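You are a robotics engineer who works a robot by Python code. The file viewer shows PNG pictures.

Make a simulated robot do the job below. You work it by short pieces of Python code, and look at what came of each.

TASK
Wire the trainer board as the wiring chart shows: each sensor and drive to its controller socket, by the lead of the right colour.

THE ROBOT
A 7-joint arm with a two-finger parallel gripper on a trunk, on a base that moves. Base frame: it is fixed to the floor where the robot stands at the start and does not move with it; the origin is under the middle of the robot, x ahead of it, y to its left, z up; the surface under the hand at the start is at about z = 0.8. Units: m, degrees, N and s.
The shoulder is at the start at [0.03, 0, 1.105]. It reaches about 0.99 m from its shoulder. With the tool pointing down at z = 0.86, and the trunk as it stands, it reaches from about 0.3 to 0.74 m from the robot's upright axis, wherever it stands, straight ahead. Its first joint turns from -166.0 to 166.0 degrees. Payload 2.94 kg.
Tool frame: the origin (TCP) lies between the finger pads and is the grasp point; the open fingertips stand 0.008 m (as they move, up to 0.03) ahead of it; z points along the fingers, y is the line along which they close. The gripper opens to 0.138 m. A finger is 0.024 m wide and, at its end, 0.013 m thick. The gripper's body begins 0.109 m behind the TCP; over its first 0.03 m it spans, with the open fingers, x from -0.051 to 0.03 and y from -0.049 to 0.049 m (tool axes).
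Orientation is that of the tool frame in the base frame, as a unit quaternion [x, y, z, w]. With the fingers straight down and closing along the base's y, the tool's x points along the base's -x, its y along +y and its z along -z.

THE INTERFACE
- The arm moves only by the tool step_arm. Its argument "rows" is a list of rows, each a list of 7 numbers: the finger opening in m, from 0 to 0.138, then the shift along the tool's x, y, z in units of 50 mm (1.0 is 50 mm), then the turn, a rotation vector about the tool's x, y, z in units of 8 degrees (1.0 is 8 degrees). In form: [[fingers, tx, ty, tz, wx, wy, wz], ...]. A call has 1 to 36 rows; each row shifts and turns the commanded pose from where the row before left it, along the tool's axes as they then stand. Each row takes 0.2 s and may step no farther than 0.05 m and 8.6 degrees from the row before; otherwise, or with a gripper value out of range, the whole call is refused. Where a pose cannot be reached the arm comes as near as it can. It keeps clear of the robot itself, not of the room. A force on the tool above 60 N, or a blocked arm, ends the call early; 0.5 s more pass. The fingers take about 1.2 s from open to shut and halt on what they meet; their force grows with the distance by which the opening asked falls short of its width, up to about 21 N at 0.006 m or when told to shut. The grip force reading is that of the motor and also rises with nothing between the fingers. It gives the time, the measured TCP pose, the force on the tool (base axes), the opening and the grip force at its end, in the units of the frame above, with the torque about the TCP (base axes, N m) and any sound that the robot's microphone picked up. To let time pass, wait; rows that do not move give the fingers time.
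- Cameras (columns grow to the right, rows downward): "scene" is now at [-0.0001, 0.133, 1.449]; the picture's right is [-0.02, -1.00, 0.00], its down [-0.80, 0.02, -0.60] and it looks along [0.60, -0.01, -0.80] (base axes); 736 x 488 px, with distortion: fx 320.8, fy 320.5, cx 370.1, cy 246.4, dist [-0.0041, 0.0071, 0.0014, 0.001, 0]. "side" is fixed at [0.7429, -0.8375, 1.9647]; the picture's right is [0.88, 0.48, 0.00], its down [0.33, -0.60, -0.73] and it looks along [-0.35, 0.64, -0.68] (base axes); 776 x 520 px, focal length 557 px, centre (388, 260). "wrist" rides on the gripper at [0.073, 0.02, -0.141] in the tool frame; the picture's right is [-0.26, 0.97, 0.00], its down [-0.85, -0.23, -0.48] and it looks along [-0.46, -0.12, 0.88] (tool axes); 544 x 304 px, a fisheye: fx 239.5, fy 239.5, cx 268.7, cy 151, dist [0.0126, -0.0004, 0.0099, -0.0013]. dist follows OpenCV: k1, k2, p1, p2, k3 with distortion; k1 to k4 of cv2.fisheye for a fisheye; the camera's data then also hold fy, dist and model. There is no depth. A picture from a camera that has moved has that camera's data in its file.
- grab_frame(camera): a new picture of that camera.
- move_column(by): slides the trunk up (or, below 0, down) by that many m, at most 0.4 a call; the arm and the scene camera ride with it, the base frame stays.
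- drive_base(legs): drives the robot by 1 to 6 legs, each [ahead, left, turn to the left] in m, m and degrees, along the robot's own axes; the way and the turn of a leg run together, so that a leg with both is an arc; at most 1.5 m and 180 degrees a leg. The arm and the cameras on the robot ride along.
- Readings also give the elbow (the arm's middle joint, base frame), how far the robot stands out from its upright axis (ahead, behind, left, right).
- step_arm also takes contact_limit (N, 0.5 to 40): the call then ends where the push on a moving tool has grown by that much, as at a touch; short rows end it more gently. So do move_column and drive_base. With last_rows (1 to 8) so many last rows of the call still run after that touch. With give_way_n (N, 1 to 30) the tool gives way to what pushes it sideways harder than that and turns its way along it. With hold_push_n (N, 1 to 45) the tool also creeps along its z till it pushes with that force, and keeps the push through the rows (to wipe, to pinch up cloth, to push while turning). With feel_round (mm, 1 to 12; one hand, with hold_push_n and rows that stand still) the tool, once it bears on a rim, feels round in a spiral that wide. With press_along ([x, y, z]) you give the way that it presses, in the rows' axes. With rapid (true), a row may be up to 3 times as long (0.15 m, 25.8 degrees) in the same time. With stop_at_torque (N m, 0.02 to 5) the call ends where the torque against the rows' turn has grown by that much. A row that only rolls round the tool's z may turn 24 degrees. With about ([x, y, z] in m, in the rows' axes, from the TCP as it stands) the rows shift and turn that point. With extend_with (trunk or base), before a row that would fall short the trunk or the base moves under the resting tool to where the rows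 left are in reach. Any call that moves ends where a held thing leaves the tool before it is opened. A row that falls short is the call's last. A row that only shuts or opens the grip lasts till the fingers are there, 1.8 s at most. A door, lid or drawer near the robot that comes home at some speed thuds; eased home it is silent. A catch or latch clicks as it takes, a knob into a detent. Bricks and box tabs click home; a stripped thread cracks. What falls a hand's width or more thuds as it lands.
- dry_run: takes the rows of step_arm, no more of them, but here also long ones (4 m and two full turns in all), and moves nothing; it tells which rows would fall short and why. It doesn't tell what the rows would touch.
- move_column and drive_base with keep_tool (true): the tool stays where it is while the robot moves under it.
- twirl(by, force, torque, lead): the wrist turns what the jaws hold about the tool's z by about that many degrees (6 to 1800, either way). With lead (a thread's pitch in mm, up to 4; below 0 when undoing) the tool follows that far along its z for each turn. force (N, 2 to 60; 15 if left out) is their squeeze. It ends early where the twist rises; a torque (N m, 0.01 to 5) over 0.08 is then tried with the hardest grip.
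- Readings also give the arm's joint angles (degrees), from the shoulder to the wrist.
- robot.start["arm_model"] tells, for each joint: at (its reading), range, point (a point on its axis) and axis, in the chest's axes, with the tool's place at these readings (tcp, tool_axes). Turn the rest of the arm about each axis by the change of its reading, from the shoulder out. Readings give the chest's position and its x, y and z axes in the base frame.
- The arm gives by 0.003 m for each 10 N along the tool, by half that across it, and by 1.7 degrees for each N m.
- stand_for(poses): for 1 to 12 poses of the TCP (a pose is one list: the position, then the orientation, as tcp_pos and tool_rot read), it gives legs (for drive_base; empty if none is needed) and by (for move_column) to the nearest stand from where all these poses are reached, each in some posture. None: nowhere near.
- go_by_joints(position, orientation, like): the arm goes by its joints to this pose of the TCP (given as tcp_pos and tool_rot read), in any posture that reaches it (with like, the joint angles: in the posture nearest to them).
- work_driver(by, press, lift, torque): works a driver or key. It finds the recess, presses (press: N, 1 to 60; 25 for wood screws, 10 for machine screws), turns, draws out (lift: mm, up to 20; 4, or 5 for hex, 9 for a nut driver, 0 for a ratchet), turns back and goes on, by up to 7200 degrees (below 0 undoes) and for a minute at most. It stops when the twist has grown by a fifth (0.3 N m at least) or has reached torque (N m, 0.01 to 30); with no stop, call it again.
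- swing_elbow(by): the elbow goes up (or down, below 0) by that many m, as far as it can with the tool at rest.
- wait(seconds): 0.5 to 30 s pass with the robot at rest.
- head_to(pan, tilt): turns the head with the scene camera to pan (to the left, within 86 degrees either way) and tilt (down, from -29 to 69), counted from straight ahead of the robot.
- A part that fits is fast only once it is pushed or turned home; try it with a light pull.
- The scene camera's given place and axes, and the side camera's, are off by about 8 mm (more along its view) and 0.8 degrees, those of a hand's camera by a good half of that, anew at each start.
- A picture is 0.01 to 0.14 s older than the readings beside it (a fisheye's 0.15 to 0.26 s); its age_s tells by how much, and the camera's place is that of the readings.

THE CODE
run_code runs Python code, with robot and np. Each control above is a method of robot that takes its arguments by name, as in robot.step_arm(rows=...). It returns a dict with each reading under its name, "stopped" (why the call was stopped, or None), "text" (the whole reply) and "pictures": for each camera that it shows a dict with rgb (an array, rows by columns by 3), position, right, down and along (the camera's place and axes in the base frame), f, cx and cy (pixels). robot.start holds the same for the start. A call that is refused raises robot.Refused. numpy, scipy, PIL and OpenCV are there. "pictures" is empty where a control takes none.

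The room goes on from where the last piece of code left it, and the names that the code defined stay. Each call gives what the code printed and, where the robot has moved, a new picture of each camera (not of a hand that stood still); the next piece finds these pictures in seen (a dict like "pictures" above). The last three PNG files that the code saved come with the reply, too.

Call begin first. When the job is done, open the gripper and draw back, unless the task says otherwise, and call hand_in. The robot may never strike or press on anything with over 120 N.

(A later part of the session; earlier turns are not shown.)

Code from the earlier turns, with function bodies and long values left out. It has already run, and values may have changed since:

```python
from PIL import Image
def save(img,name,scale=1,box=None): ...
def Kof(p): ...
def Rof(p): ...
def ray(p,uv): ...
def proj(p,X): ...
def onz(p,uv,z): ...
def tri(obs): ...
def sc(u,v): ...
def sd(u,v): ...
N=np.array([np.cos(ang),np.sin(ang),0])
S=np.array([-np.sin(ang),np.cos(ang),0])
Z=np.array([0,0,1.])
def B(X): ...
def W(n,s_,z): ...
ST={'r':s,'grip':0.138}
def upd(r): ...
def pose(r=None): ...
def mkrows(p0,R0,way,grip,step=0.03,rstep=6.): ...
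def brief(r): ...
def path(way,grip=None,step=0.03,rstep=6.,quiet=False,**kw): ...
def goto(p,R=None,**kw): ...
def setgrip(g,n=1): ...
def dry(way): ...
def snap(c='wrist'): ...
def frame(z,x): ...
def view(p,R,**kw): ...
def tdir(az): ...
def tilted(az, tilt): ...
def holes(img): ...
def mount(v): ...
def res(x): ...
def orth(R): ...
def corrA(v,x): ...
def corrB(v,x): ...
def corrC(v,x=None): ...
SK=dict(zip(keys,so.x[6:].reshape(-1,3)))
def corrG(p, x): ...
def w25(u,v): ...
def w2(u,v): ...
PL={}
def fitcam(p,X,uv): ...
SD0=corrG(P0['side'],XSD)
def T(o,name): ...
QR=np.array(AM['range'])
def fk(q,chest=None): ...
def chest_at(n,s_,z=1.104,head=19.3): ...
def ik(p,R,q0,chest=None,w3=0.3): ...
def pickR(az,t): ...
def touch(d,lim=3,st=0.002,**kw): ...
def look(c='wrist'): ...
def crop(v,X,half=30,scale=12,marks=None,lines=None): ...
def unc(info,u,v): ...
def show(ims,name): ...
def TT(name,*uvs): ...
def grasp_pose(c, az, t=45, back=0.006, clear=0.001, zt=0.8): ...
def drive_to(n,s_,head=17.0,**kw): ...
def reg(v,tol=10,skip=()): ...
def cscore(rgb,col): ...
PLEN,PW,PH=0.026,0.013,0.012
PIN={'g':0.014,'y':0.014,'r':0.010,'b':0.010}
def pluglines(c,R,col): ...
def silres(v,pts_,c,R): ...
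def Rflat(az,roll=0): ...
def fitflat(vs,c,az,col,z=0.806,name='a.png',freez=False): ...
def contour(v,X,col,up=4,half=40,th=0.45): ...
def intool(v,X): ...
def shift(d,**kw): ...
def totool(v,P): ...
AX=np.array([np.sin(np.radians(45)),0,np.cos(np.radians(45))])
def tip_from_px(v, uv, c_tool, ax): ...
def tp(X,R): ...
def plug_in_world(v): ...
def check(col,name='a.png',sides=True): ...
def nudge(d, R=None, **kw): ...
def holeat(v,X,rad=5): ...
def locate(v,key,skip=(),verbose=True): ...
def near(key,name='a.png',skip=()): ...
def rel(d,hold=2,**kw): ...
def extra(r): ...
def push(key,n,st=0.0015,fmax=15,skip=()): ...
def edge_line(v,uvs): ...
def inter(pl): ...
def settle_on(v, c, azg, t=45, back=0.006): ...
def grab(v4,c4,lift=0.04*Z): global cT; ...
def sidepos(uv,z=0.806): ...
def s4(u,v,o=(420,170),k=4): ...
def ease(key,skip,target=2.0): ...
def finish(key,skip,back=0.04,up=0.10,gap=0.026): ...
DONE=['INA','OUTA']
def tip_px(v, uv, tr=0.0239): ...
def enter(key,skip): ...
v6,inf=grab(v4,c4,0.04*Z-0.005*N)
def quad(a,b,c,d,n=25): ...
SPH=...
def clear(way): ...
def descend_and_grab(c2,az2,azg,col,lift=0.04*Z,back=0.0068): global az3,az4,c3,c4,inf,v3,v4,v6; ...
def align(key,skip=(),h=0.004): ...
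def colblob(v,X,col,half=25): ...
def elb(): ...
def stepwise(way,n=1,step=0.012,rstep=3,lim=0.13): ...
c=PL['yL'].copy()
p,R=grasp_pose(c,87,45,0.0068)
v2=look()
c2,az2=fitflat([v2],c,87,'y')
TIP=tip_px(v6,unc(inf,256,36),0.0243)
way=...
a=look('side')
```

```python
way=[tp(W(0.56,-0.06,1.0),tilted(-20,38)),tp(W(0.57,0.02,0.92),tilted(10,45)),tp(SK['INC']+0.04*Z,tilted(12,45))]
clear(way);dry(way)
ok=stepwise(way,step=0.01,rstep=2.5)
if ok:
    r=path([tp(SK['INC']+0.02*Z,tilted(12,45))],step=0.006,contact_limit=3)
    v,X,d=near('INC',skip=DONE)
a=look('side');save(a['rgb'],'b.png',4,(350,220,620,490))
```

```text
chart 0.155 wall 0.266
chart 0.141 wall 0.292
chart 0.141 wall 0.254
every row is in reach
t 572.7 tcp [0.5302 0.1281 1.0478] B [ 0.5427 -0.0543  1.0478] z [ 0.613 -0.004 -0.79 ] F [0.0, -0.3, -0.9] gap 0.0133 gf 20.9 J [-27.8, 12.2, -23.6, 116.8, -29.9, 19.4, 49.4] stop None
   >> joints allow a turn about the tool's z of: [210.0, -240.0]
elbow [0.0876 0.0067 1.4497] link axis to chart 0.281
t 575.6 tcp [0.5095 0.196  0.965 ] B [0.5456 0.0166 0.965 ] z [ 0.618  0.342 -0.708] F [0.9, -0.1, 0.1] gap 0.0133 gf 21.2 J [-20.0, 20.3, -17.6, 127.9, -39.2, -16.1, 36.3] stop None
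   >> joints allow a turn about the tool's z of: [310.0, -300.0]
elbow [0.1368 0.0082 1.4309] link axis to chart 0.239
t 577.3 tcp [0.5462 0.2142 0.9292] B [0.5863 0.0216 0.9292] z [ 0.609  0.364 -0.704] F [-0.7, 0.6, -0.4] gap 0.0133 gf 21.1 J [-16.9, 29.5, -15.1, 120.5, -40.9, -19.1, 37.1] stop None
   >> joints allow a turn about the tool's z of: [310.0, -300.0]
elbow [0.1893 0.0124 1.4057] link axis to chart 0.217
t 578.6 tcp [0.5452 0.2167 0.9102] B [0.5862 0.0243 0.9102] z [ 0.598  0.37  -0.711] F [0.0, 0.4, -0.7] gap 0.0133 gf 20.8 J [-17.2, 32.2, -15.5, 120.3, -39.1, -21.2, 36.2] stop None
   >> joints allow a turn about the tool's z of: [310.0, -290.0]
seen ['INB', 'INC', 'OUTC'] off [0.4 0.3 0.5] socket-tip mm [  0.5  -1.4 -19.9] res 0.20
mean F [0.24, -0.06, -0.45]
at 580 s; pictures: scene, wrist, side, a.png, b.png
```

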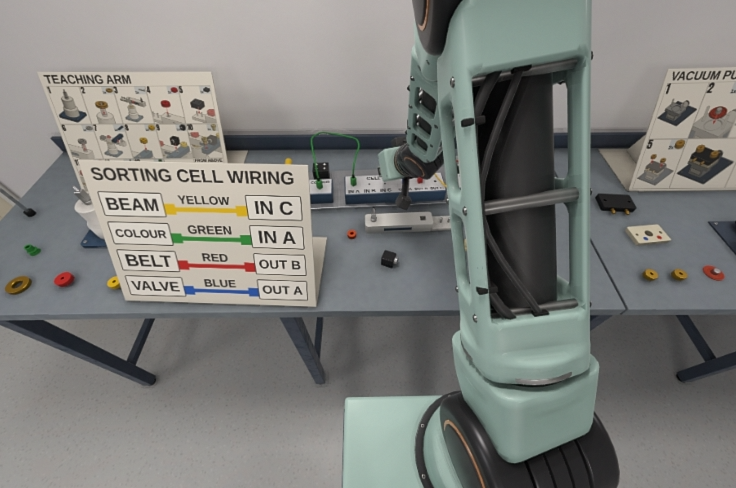

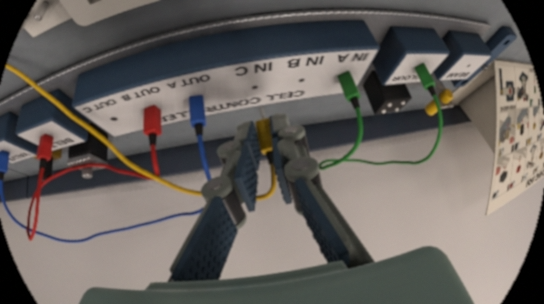

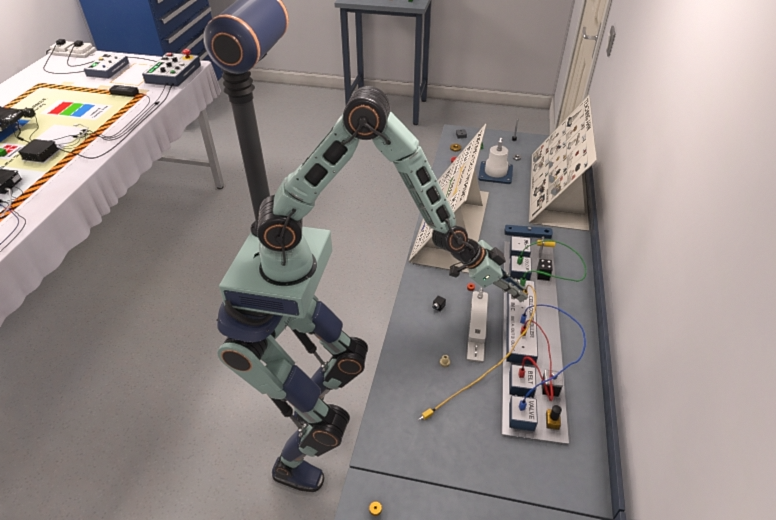

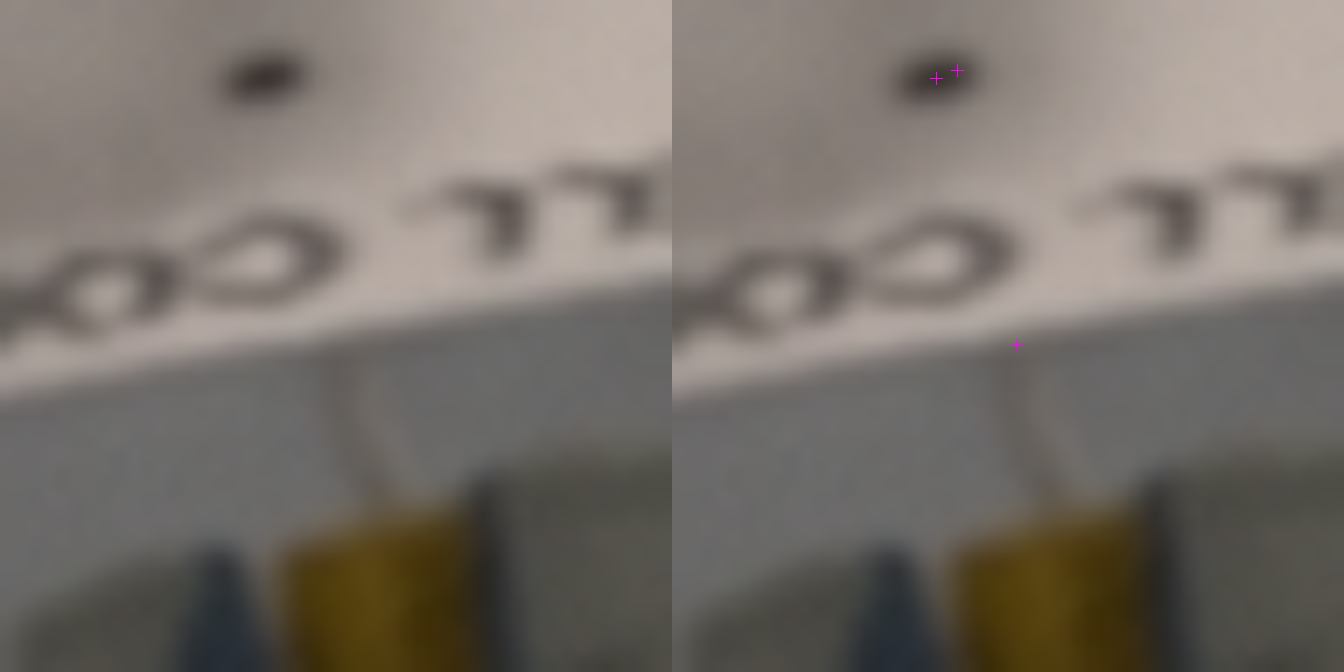

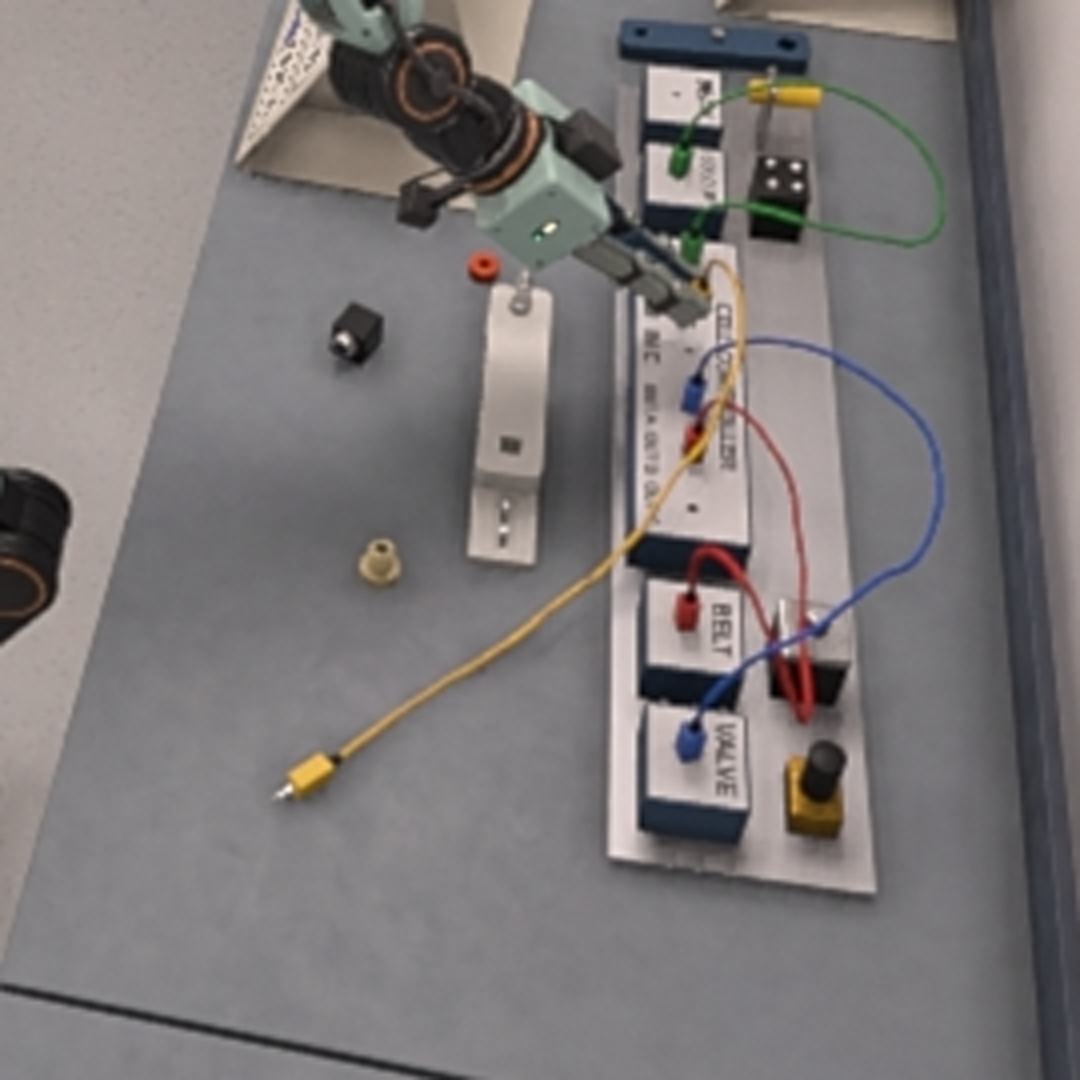

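```python
v,X,d=align('INC',DONE)
```

```text
seen ['INB', 'INC', 'OUTC'] off [0.4 0.3 0.5] socket-tip mm [  0.5  -1.4 -20.1] res 0.29
seen ['INB', 'INC', 'OUTC'] off [-0.3  0.5  0.4] socket-tip mm [-0.9 -0.7 -4.5] res 0.39
seen ['INB', 'INC', 'OUTC'] off [ 0.1  0.6 -0.2] socket-tip mm [-0.8  0.3 -4.6] res 0.47
seen ['INB', 'INC', 'OUTC'] off [ 0.3 -0.  -0.2] socket-tip mm [ 0.3  0.2 -4.6] res 0.25
[-17.8, 34.6, -16.5, 120.2, -37.0, -23.4, 34.5] [0.2116 0.0259 1.3835]
at 584 s; pictures: scene, wrist, side, a.png
```

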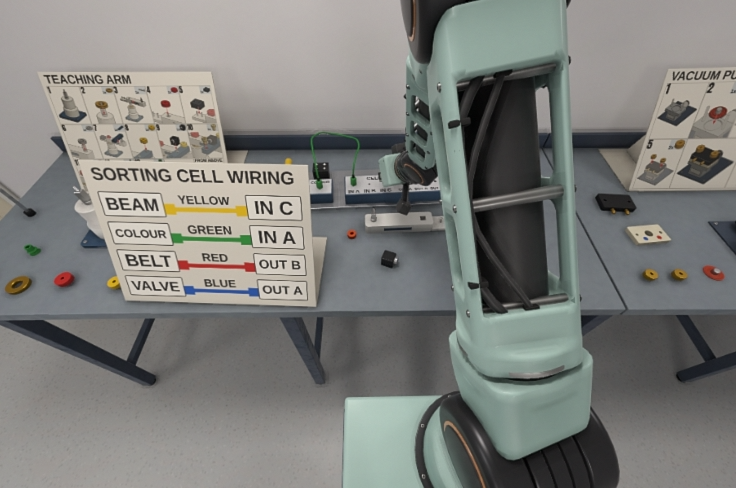

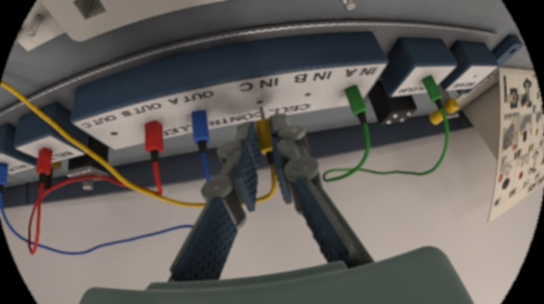

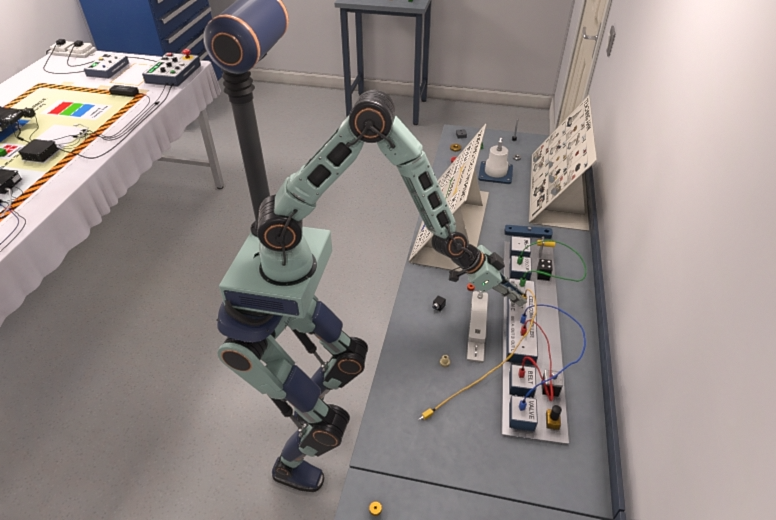

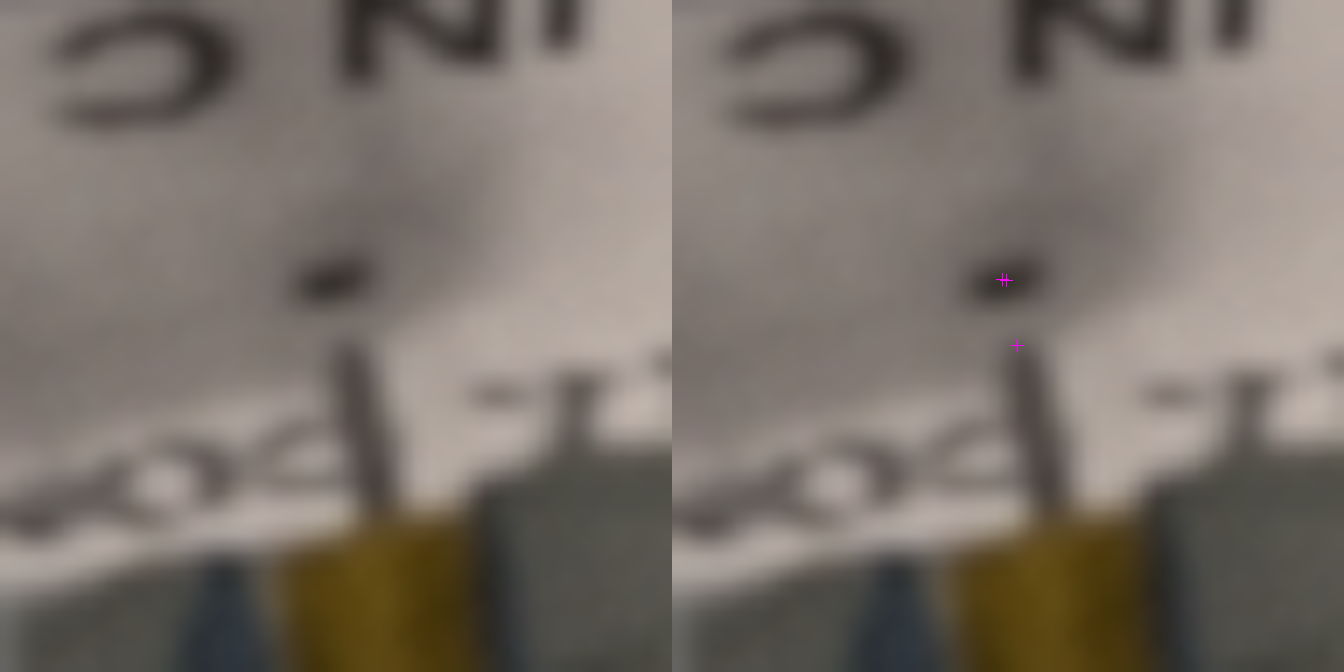

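```python
v=enter('INC',DONE)
```

```text
t 585.6 tcp [0.5457 0.2157 0.8892] B [0.5863 0.0232 0.8892] z [ 0.598  0.37  -0.711] F [0.2, -0.3, 0.0] gap 0.0133 gf 20.6 J [-18.2, 35.5, -16.9, 120.2, -36.1, -24.3, 33.9] stop None
   >> joints allow a turn about the tool's z of: [310.0, -290.0]
depth [-0.1  0.   2.1] F [0.8 0.1 1.2] z 0.8873 
seen ['INB', 'OUTC'] off [-0.   0.1 -0.6] socket-tip mm [-0.1  0.   2.1] res 0.04
depth [-0.6  0.   3.5] F [0.4 0.3 0.9] z 0.8871 
depth [-0.6 -0.   3.9] F [ 0.3 -0.1  2.1] z 0.8866 
depth [-0.7 -0.1  4.9] F [-0.   0.1  3.8] z 0.8854 
depth [-0.6  0.   6.6] F [0.5 0.3 2.7] z 0.884 
depth [-0.7 -0.   7.9] F [0.2 0.1 3.3] z 0.8831 
depth [-0.7  0.1  8.3] F [-0.2 -0.2  4.4] z 0.8827 
depth [-0.7 -0.   8.9] F [-0.8 -0.3  6.8] z 0.8821 
depth [-0.8  0.   9.5] F [-1.  -0.2  8.5] z 0.8808 
depth [-0.6 -0.  10.1] F [-1.4  0.2 11. ] z 0.8802 
depth [-0.6 -0.  10.7] F [-1.5 -0.3 12.2] z 0.8795 
depth [-0.7 -0.1 13.6] F [0.6 0.  8.6] z 0.8772 heard: snap
depth [-0.7 -0.2 14.6] F [-1.2 -0.4 10.5] z 0.8747 
depth [-0.7 -0.2 14.6] F [ 0.1 -0.6 12.1] z 0.8746 
depth [-0.7 -0.2 14.6] F [-0.4 -0.4 14.4] z 0.8746 
depth [-0.7 -0.2 14.6] F [-1.4 -0.6 17.3] z 0.8745 
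[-19.3, 38.4, -18.3, 120.4, -32.5, -28.3, 31.5] [0.2289 0.0331 1.3706]
at 602 s; pictures: scene, wrist, side, b.png
```

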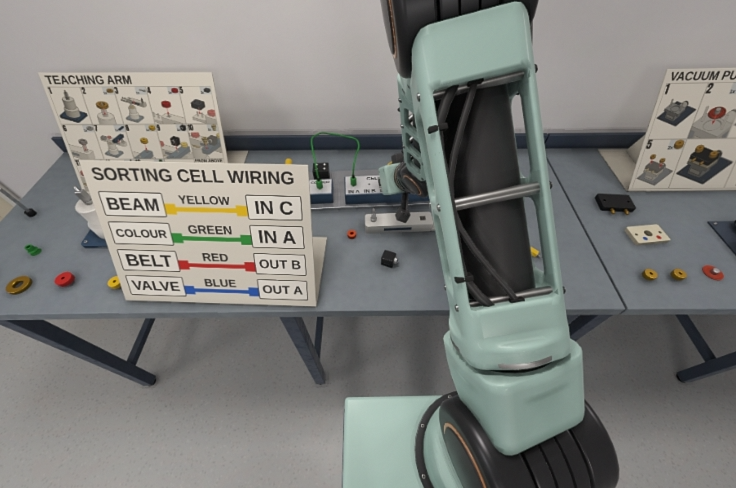

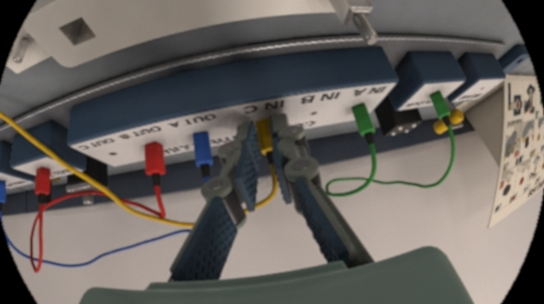

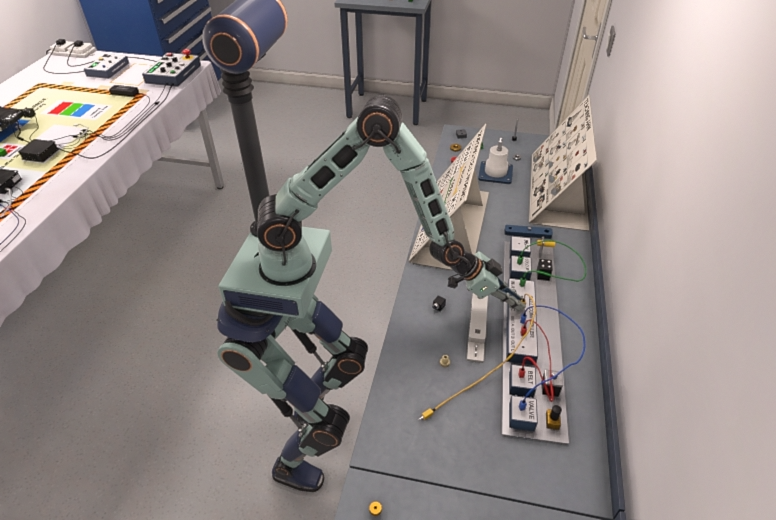

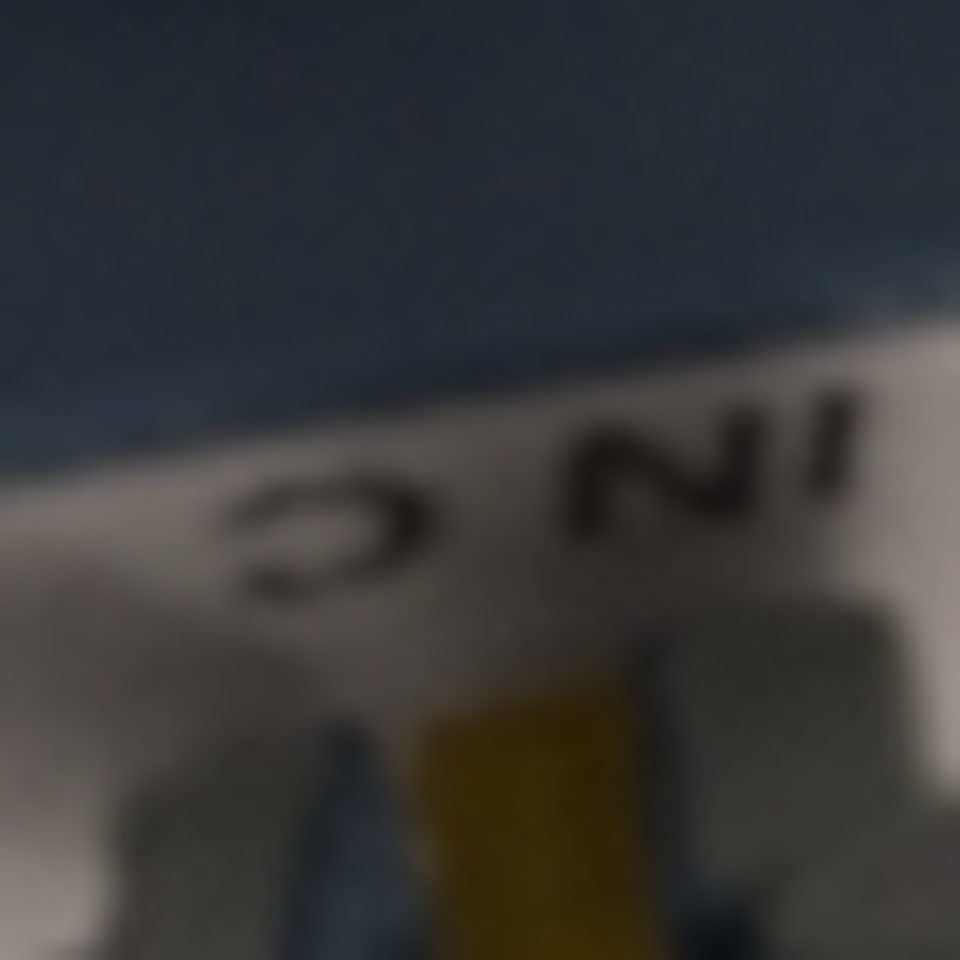

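```python
v=finish('INC',DONE,back=0.06,up=0,gap=0.023);DONE.append('INC')
ok=stepwise([(W(0.53,0.0,0.97),tilted(0,48)),(W(0.52,-0.06,1.02),tilted(-12,48)),(W(0.48,-0.12,1.04),tilted(-15,20)),(W(0.46,-0.22,1.02),tilted(-10,0))],step=0.015,rstep=3.5)
a=look('side');b=look('scene');v=look()
c=onz(SD0,(427.5,413.5),0.806);print(B(c))
ims=[crop(a,c,20,15),crop(v,c,20,15)];show([i[0] for i in ims],'b.png');print([i[1] for i in ims])
```

```text
depth [-0.7 -0.2 14.6] F [ 0.5 -0.2 12.1] z 0.8746 
depth [-0.5 -0.1 14.6] F [ 1.4 -0.1  7.3] z 0.8747 
depth [-0.5 -0.1 14.6] F [3.2 0.  2.2] z 0.8749 
depth [-0.5 -0.2 14.6] F [3.  0.1 2.2] z 0.8749 
depth [-0.5 -0.1 14.6] F [ 1.   0.5 -2.1] z 0.8751 
depth [-0.4 -0.1 14.5] F [0.  0.1 1.8] z 0.875 
depth [-0.4 -0.1 14.5] F [0.1 0.3 4.6] z 0.8749 
t 609.9 tcp [0.5457 0.216  0.8747] B [0.5864 0.0235 0.8747] z [ 0.601  0.37  -0.708] F [0.0, 1.1, -0.9] gap 0.0233 gf 0.0 J [-18.7, 37.7, -17.5, 120.1, -33.7, -26.5, 32.1] stop None
   >> mean force: [0.58, -0.06, 0.06] | joints allow a turn about the tool's z of: [310.0, -290.0]
t 612.0 tcp [0.5099 0.1932 0.92  ] B [0.5451 0.0138 0.92  ] z [ 0.601  0.37  -0.708] F [0.6, -0.3, -0.1] gap 0.0233 gf 0.1 J [-18.0, 27.1, -17.6, 128.4, -36.5, -24.3, 31.6] stop None
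   >> joints allow a turn about the tool's z of: [310.0, -290.0]
t 613.7 tcp [0.5009 0.1753 0.9699] B [ 0.5307 -0.0001  0.9699] z [ 0.693  0.253 -0.675] F [0.1, 0.1, -1.0] gap 0.0233 gf 0.0 J [-33.0, 19.2, -29.1, 132.7, -14.5, -17.9, 22.5] stop None
   >> joints allow a turn about the tool's z of: [300.0, -300.0]
elbow [0.122  0.0336 1.4366] link axis to chart 0.237
t 615.3 tcp [0.51   0.1153 1.0208] B [ 0.5194 -0.0597  1.0208] z [ 0.742  0.089 -0.664] F [0.7, 0.3, 0.0] gap 0.0233 gf 0.0 J [-53.7, 14.3, -53.4, 132.7, 5.5, -8.5, 10.4] stop None
   >> joints allow a turn about the tool's z of: [210.0, -310.0]
elbow [0.0755 0.0376 1.4462] link axis to chart 0.273
t 617.6 tcp [0.4937 0.0466 1.0397] B [ 0.4814 -0.1192  1.0397] z [ 0.342  0.025 -0.939] F [-0.3, 0.3, 0.7] gap 0.0233 gf 0.0 J [-30.1, 12.7, -41.8, 112.6, 11.7, 38.2, -4.7] stop None
   >> joints allow a turn about the tool's z of: [220.0, -180.0]
elbow [0.0894 0.0002 1.4534] link axis to chart 0.371
t 619.5 tcp [ 0.5066 -0.0549  1.0213] B [ 0.46   -0.2193  1.0213] z [ 0.  0. -1.] F [0.0, -0.2, 0.7] gap 0.0233 gf 0.0 J [-7.8, 29.0, -38.0, 91.7, 19.2, 66.0, -26.4] stop None
   >> joints allow a turn about the tool's z of: [230.0, -160.0]
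elbow [ 0.1851 -0.0324  1.4084] link axis to chart 0.442
[ 0.3945 -0.3131  0.806 ]
[(408, 394, 15), (173, 52, 15)]
at 621 s; pictures: scene, wrist, side, a.png, b.png
```

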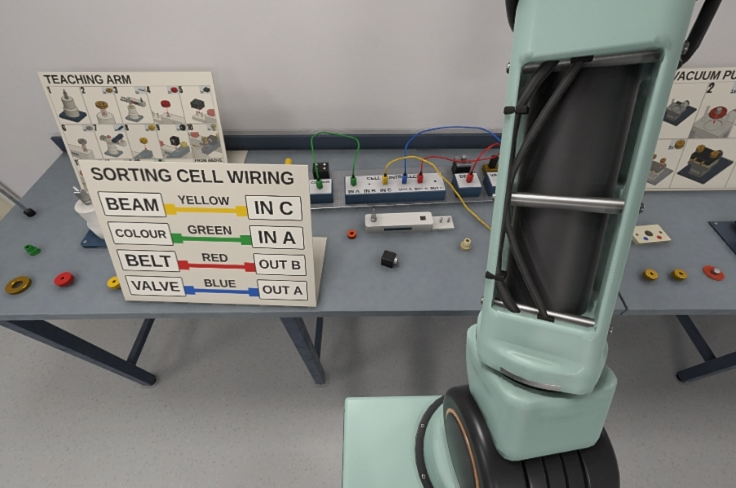

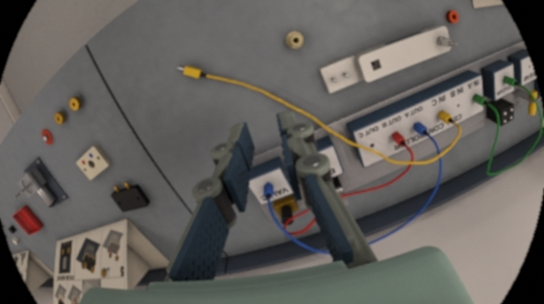

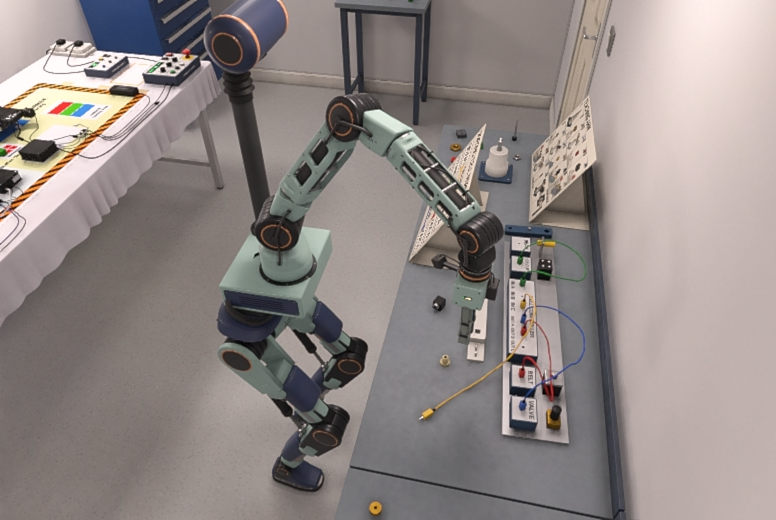

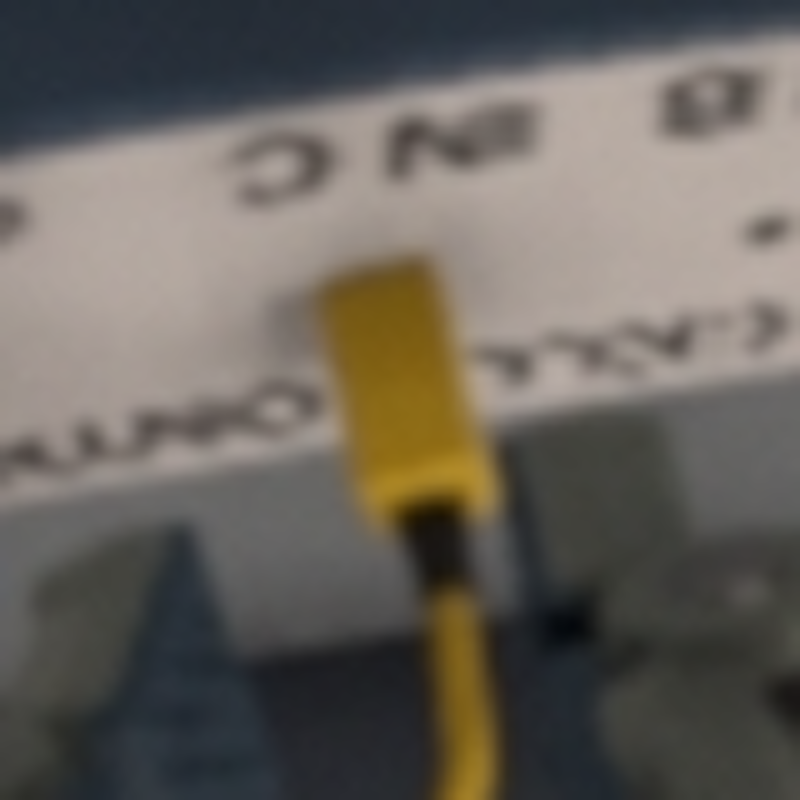

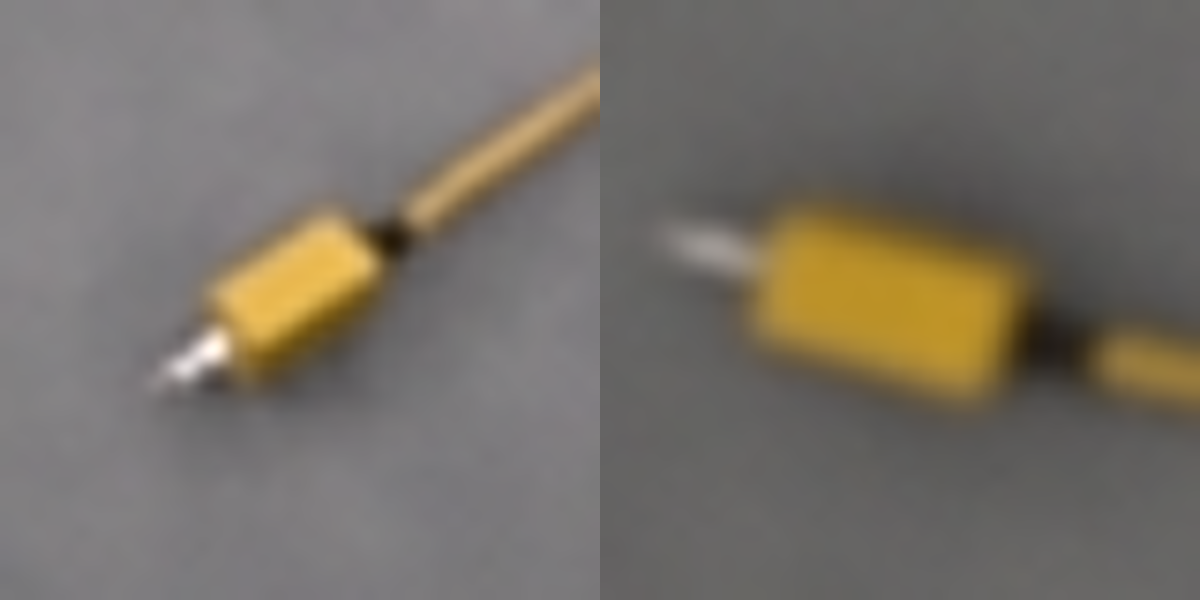

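```python
print(TIP,AX,PLEN,PIN,SPH)
a=look('side');b=look('scene')
Image.fromarray(a['rgb']).resize((1552,1040),Image.LANCZOS).save('a.png')
Image.fromarray(b['rgb']).resize((1472,976),Image.LANCZOS).save('b.png')
```

```text
[ 0.0145 -0.0006  0.0489] [0.7071 0.     0.7071] 0.026 {'g': 0.014, 'y': 0.014, 'r': 0.01, 'b': 0.01} [((0, 0, -0.272), 0.068), ((0, 0, -0.21), 0.048), ((0.08, 0.022, -0.153), 0.026), ((-0.04, 0, -0.14), 0.025), ((0, 0, -0.02), 0.03), ((0, 0.025, -0.07), 0.02), ((0, -0.025, -0.07), 0.02), ((-0.03, -0.049, -0.109), 0.004), ((-0.03, -0.049, -0.175), 0.004), ((-0.03, 0.049, -0.109), 0.004), ((-0.03, 0.049, -0.175), 0.004), ((0.03, -0.049, -0.109), 0.004), ((0.03, -0.049, -0.175), 0.004), ((0.03, 0.049, -0.109), 0.004), ((0.03, 0.049, -0.175), 0.004)]
at 622 s; pictures: scene, wrist, side, a.png, b.png
```

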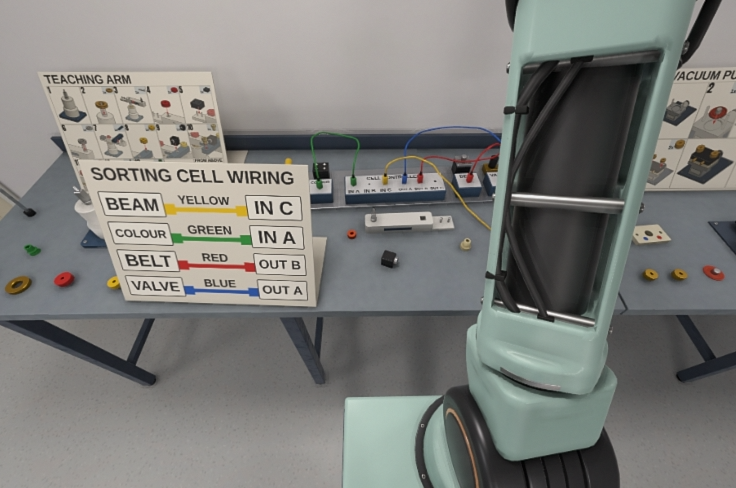

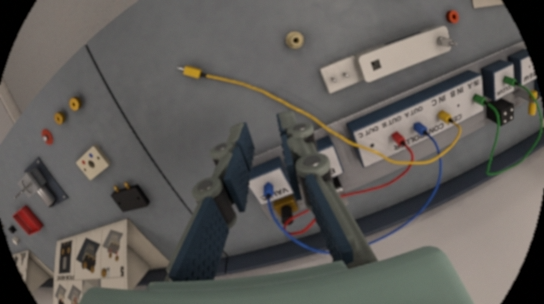

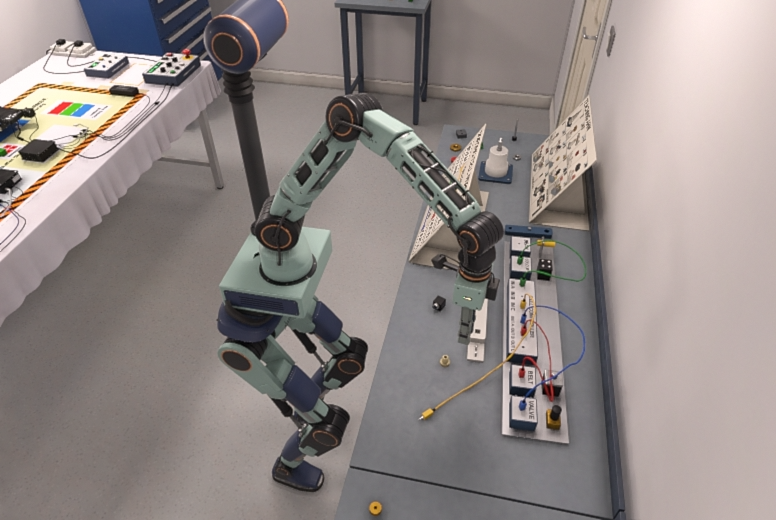

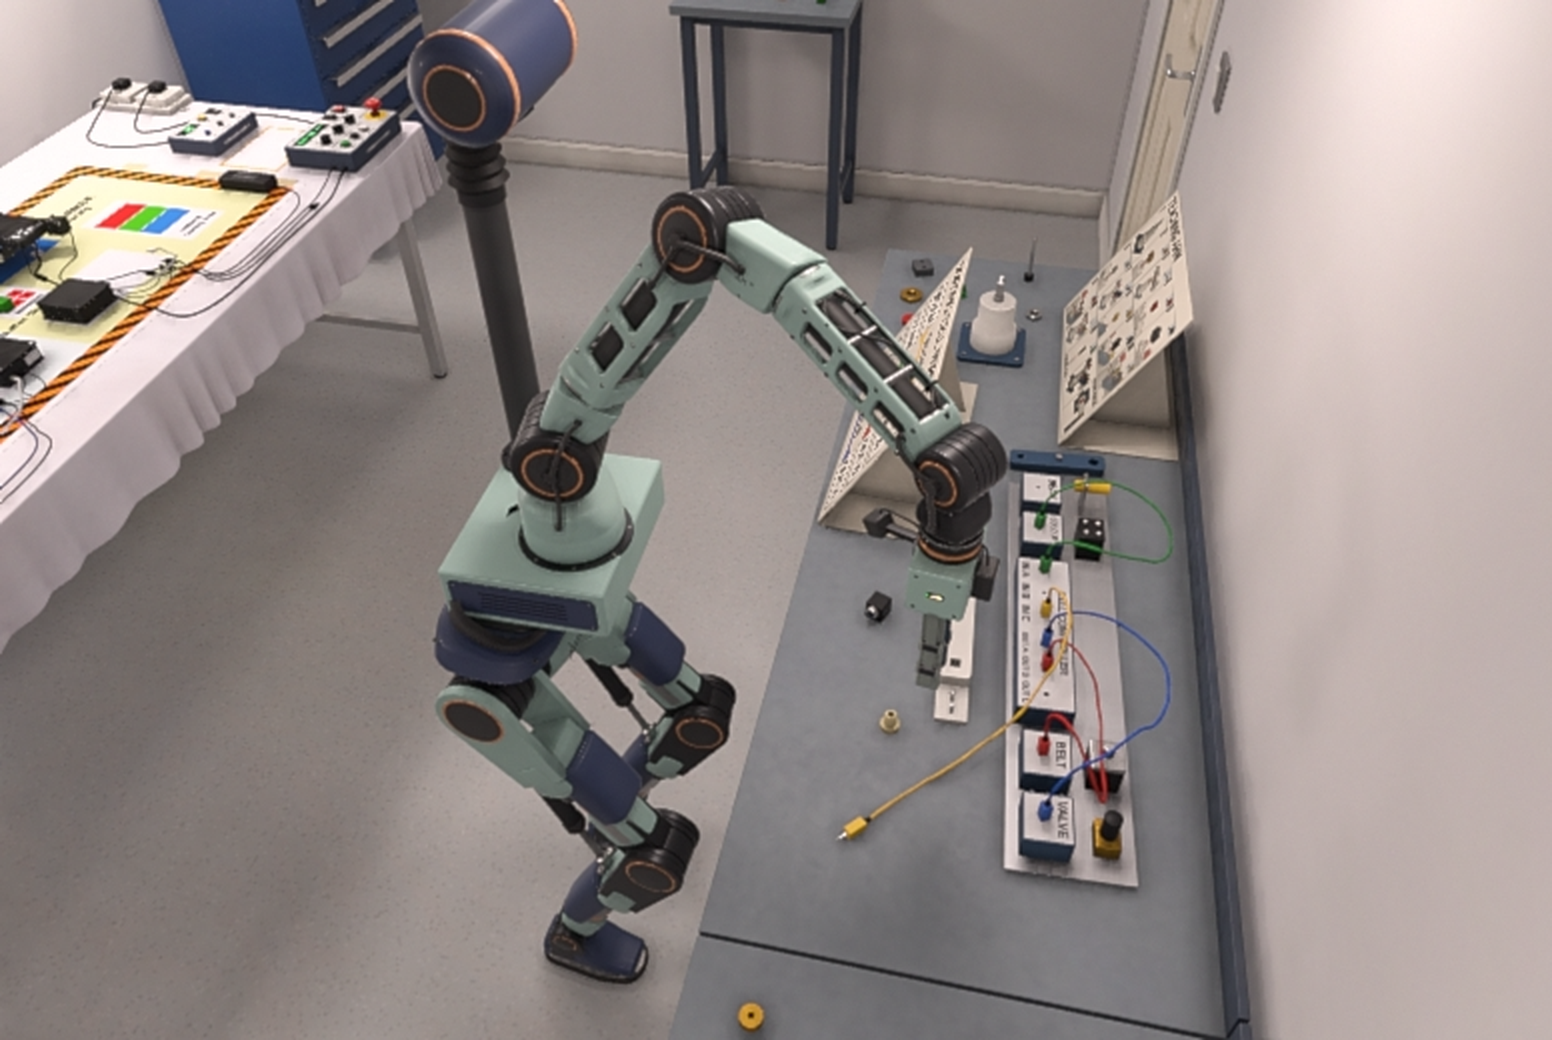

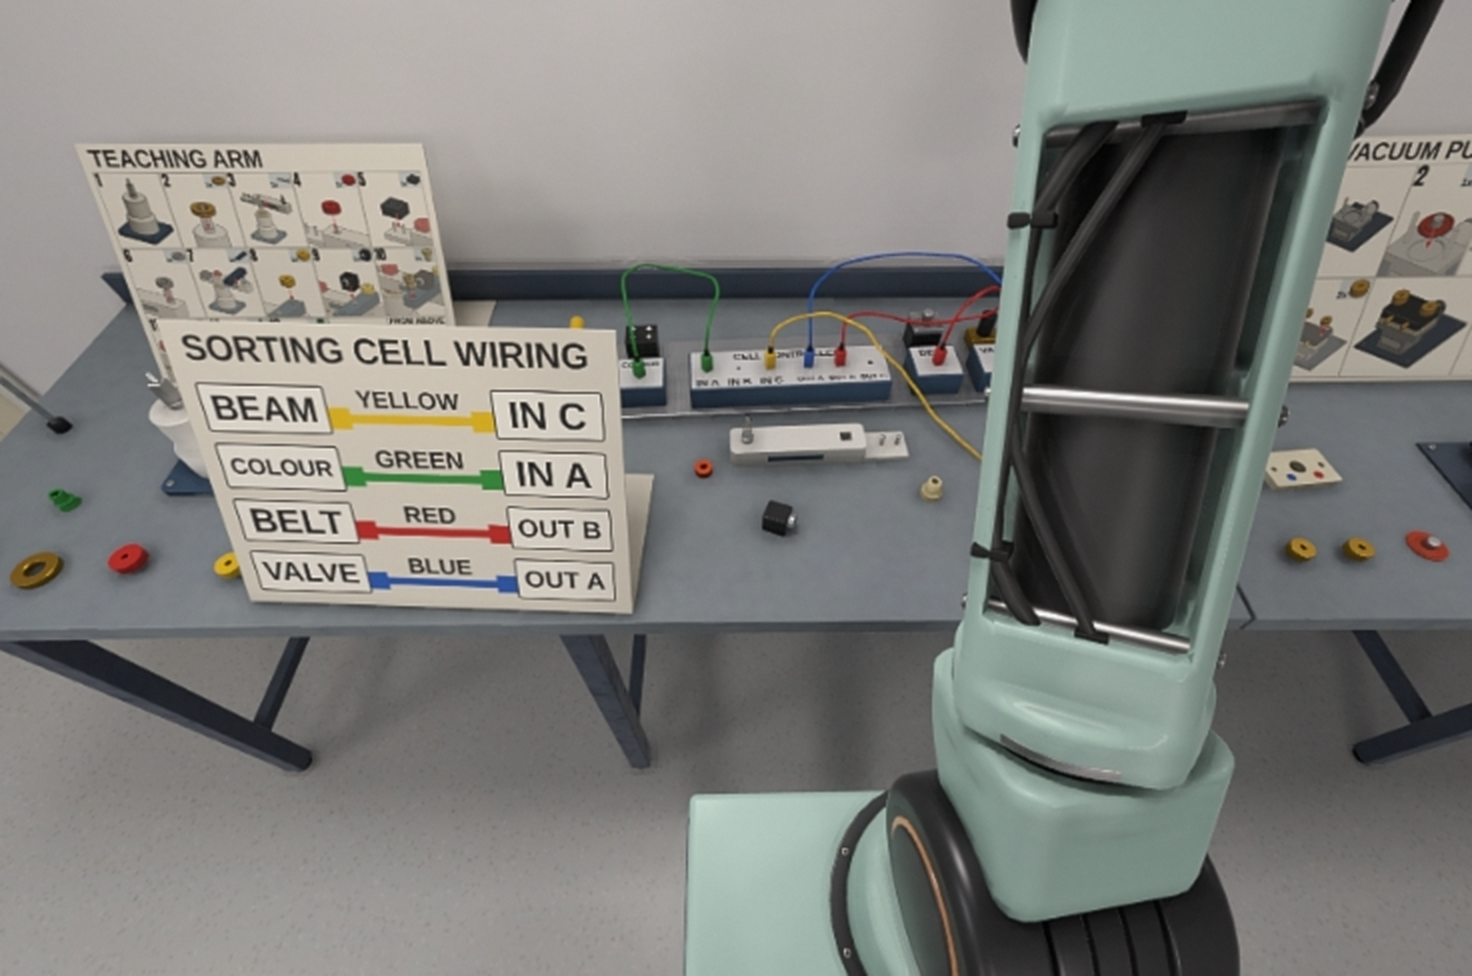

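```python
v1=look()
c1,az1=fitflat([v1],W(0.3945,-0.313,0.806),-132,'y')
info=(408,394,15)
t_=onz(SD0,unc(info,152,388),0.806);b_=onz(SD0,unc(info,412,222),0.806)
d=B(t_)-B(b_);print(B(t_),B(b_),np.degrees(np.arctan2(d[1],d[0])))
p,R=grasp_pose(c1,az1,45,0.0068)
way=[(p+0.16*Z,pickR(az1,5)),(p+0.10*Z,pickR(az1,25)),(p+0.055*Z,R),(p,R)]
dry(way);clear(way)
q=np.array(ST['r']['joint angles'],float)
for w in way:
    q,e=ik(w[0],w[1],q);P=fk(q)[2];print(q.round(0),round(e,1),B(P[3]))
print(QR)
# lead shape from scene+side+wrist
a=look('side')
show([crop(a,W(0.53,-0.13,0.85),110,5)[0]],'b.png')
```

```text
plug [ 0.3936 -0.3136  0.806 ] az -134.9 off 0.41 rms 0.39
[ 0.3735 -0.3323  0.806 ] [ 0.4105 -0.2964  0.806 ] -135.8134035950126
every row is in reach
chart 0.358 wall 0.317
chart 0.361 wall 0.289
chart 0.304 wall 0.237
chart 0.303 wall 0.237
[ 26.  26.  -3.  96.  -4.  60. -73.] 0.0 [ 0.1526 -0.12    1.4141]
[ 18.  37.  -1.  93. -25.  64. -52.] 0.0 [ 0.2159 -0.1138  1.3728]
[ 11.  51.  -1.  84. -38.  75. -38.] 0.0 [ 0.2818 -0.099   1.3039]
[ 11.  57.  -0.  83. -39.  72. -35.] 0.0 [ 0.3005 -0.1053  1.2703]
[[-164.  164.]
 [ -84.  118.]
 [-147.  147.]
 [   2.  147.]
 [-164.  164.]
 [-115.  115.]
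 [-172.  172.]]
at 623 s; pictures: scene, wrist, side, a.png, b.png
```

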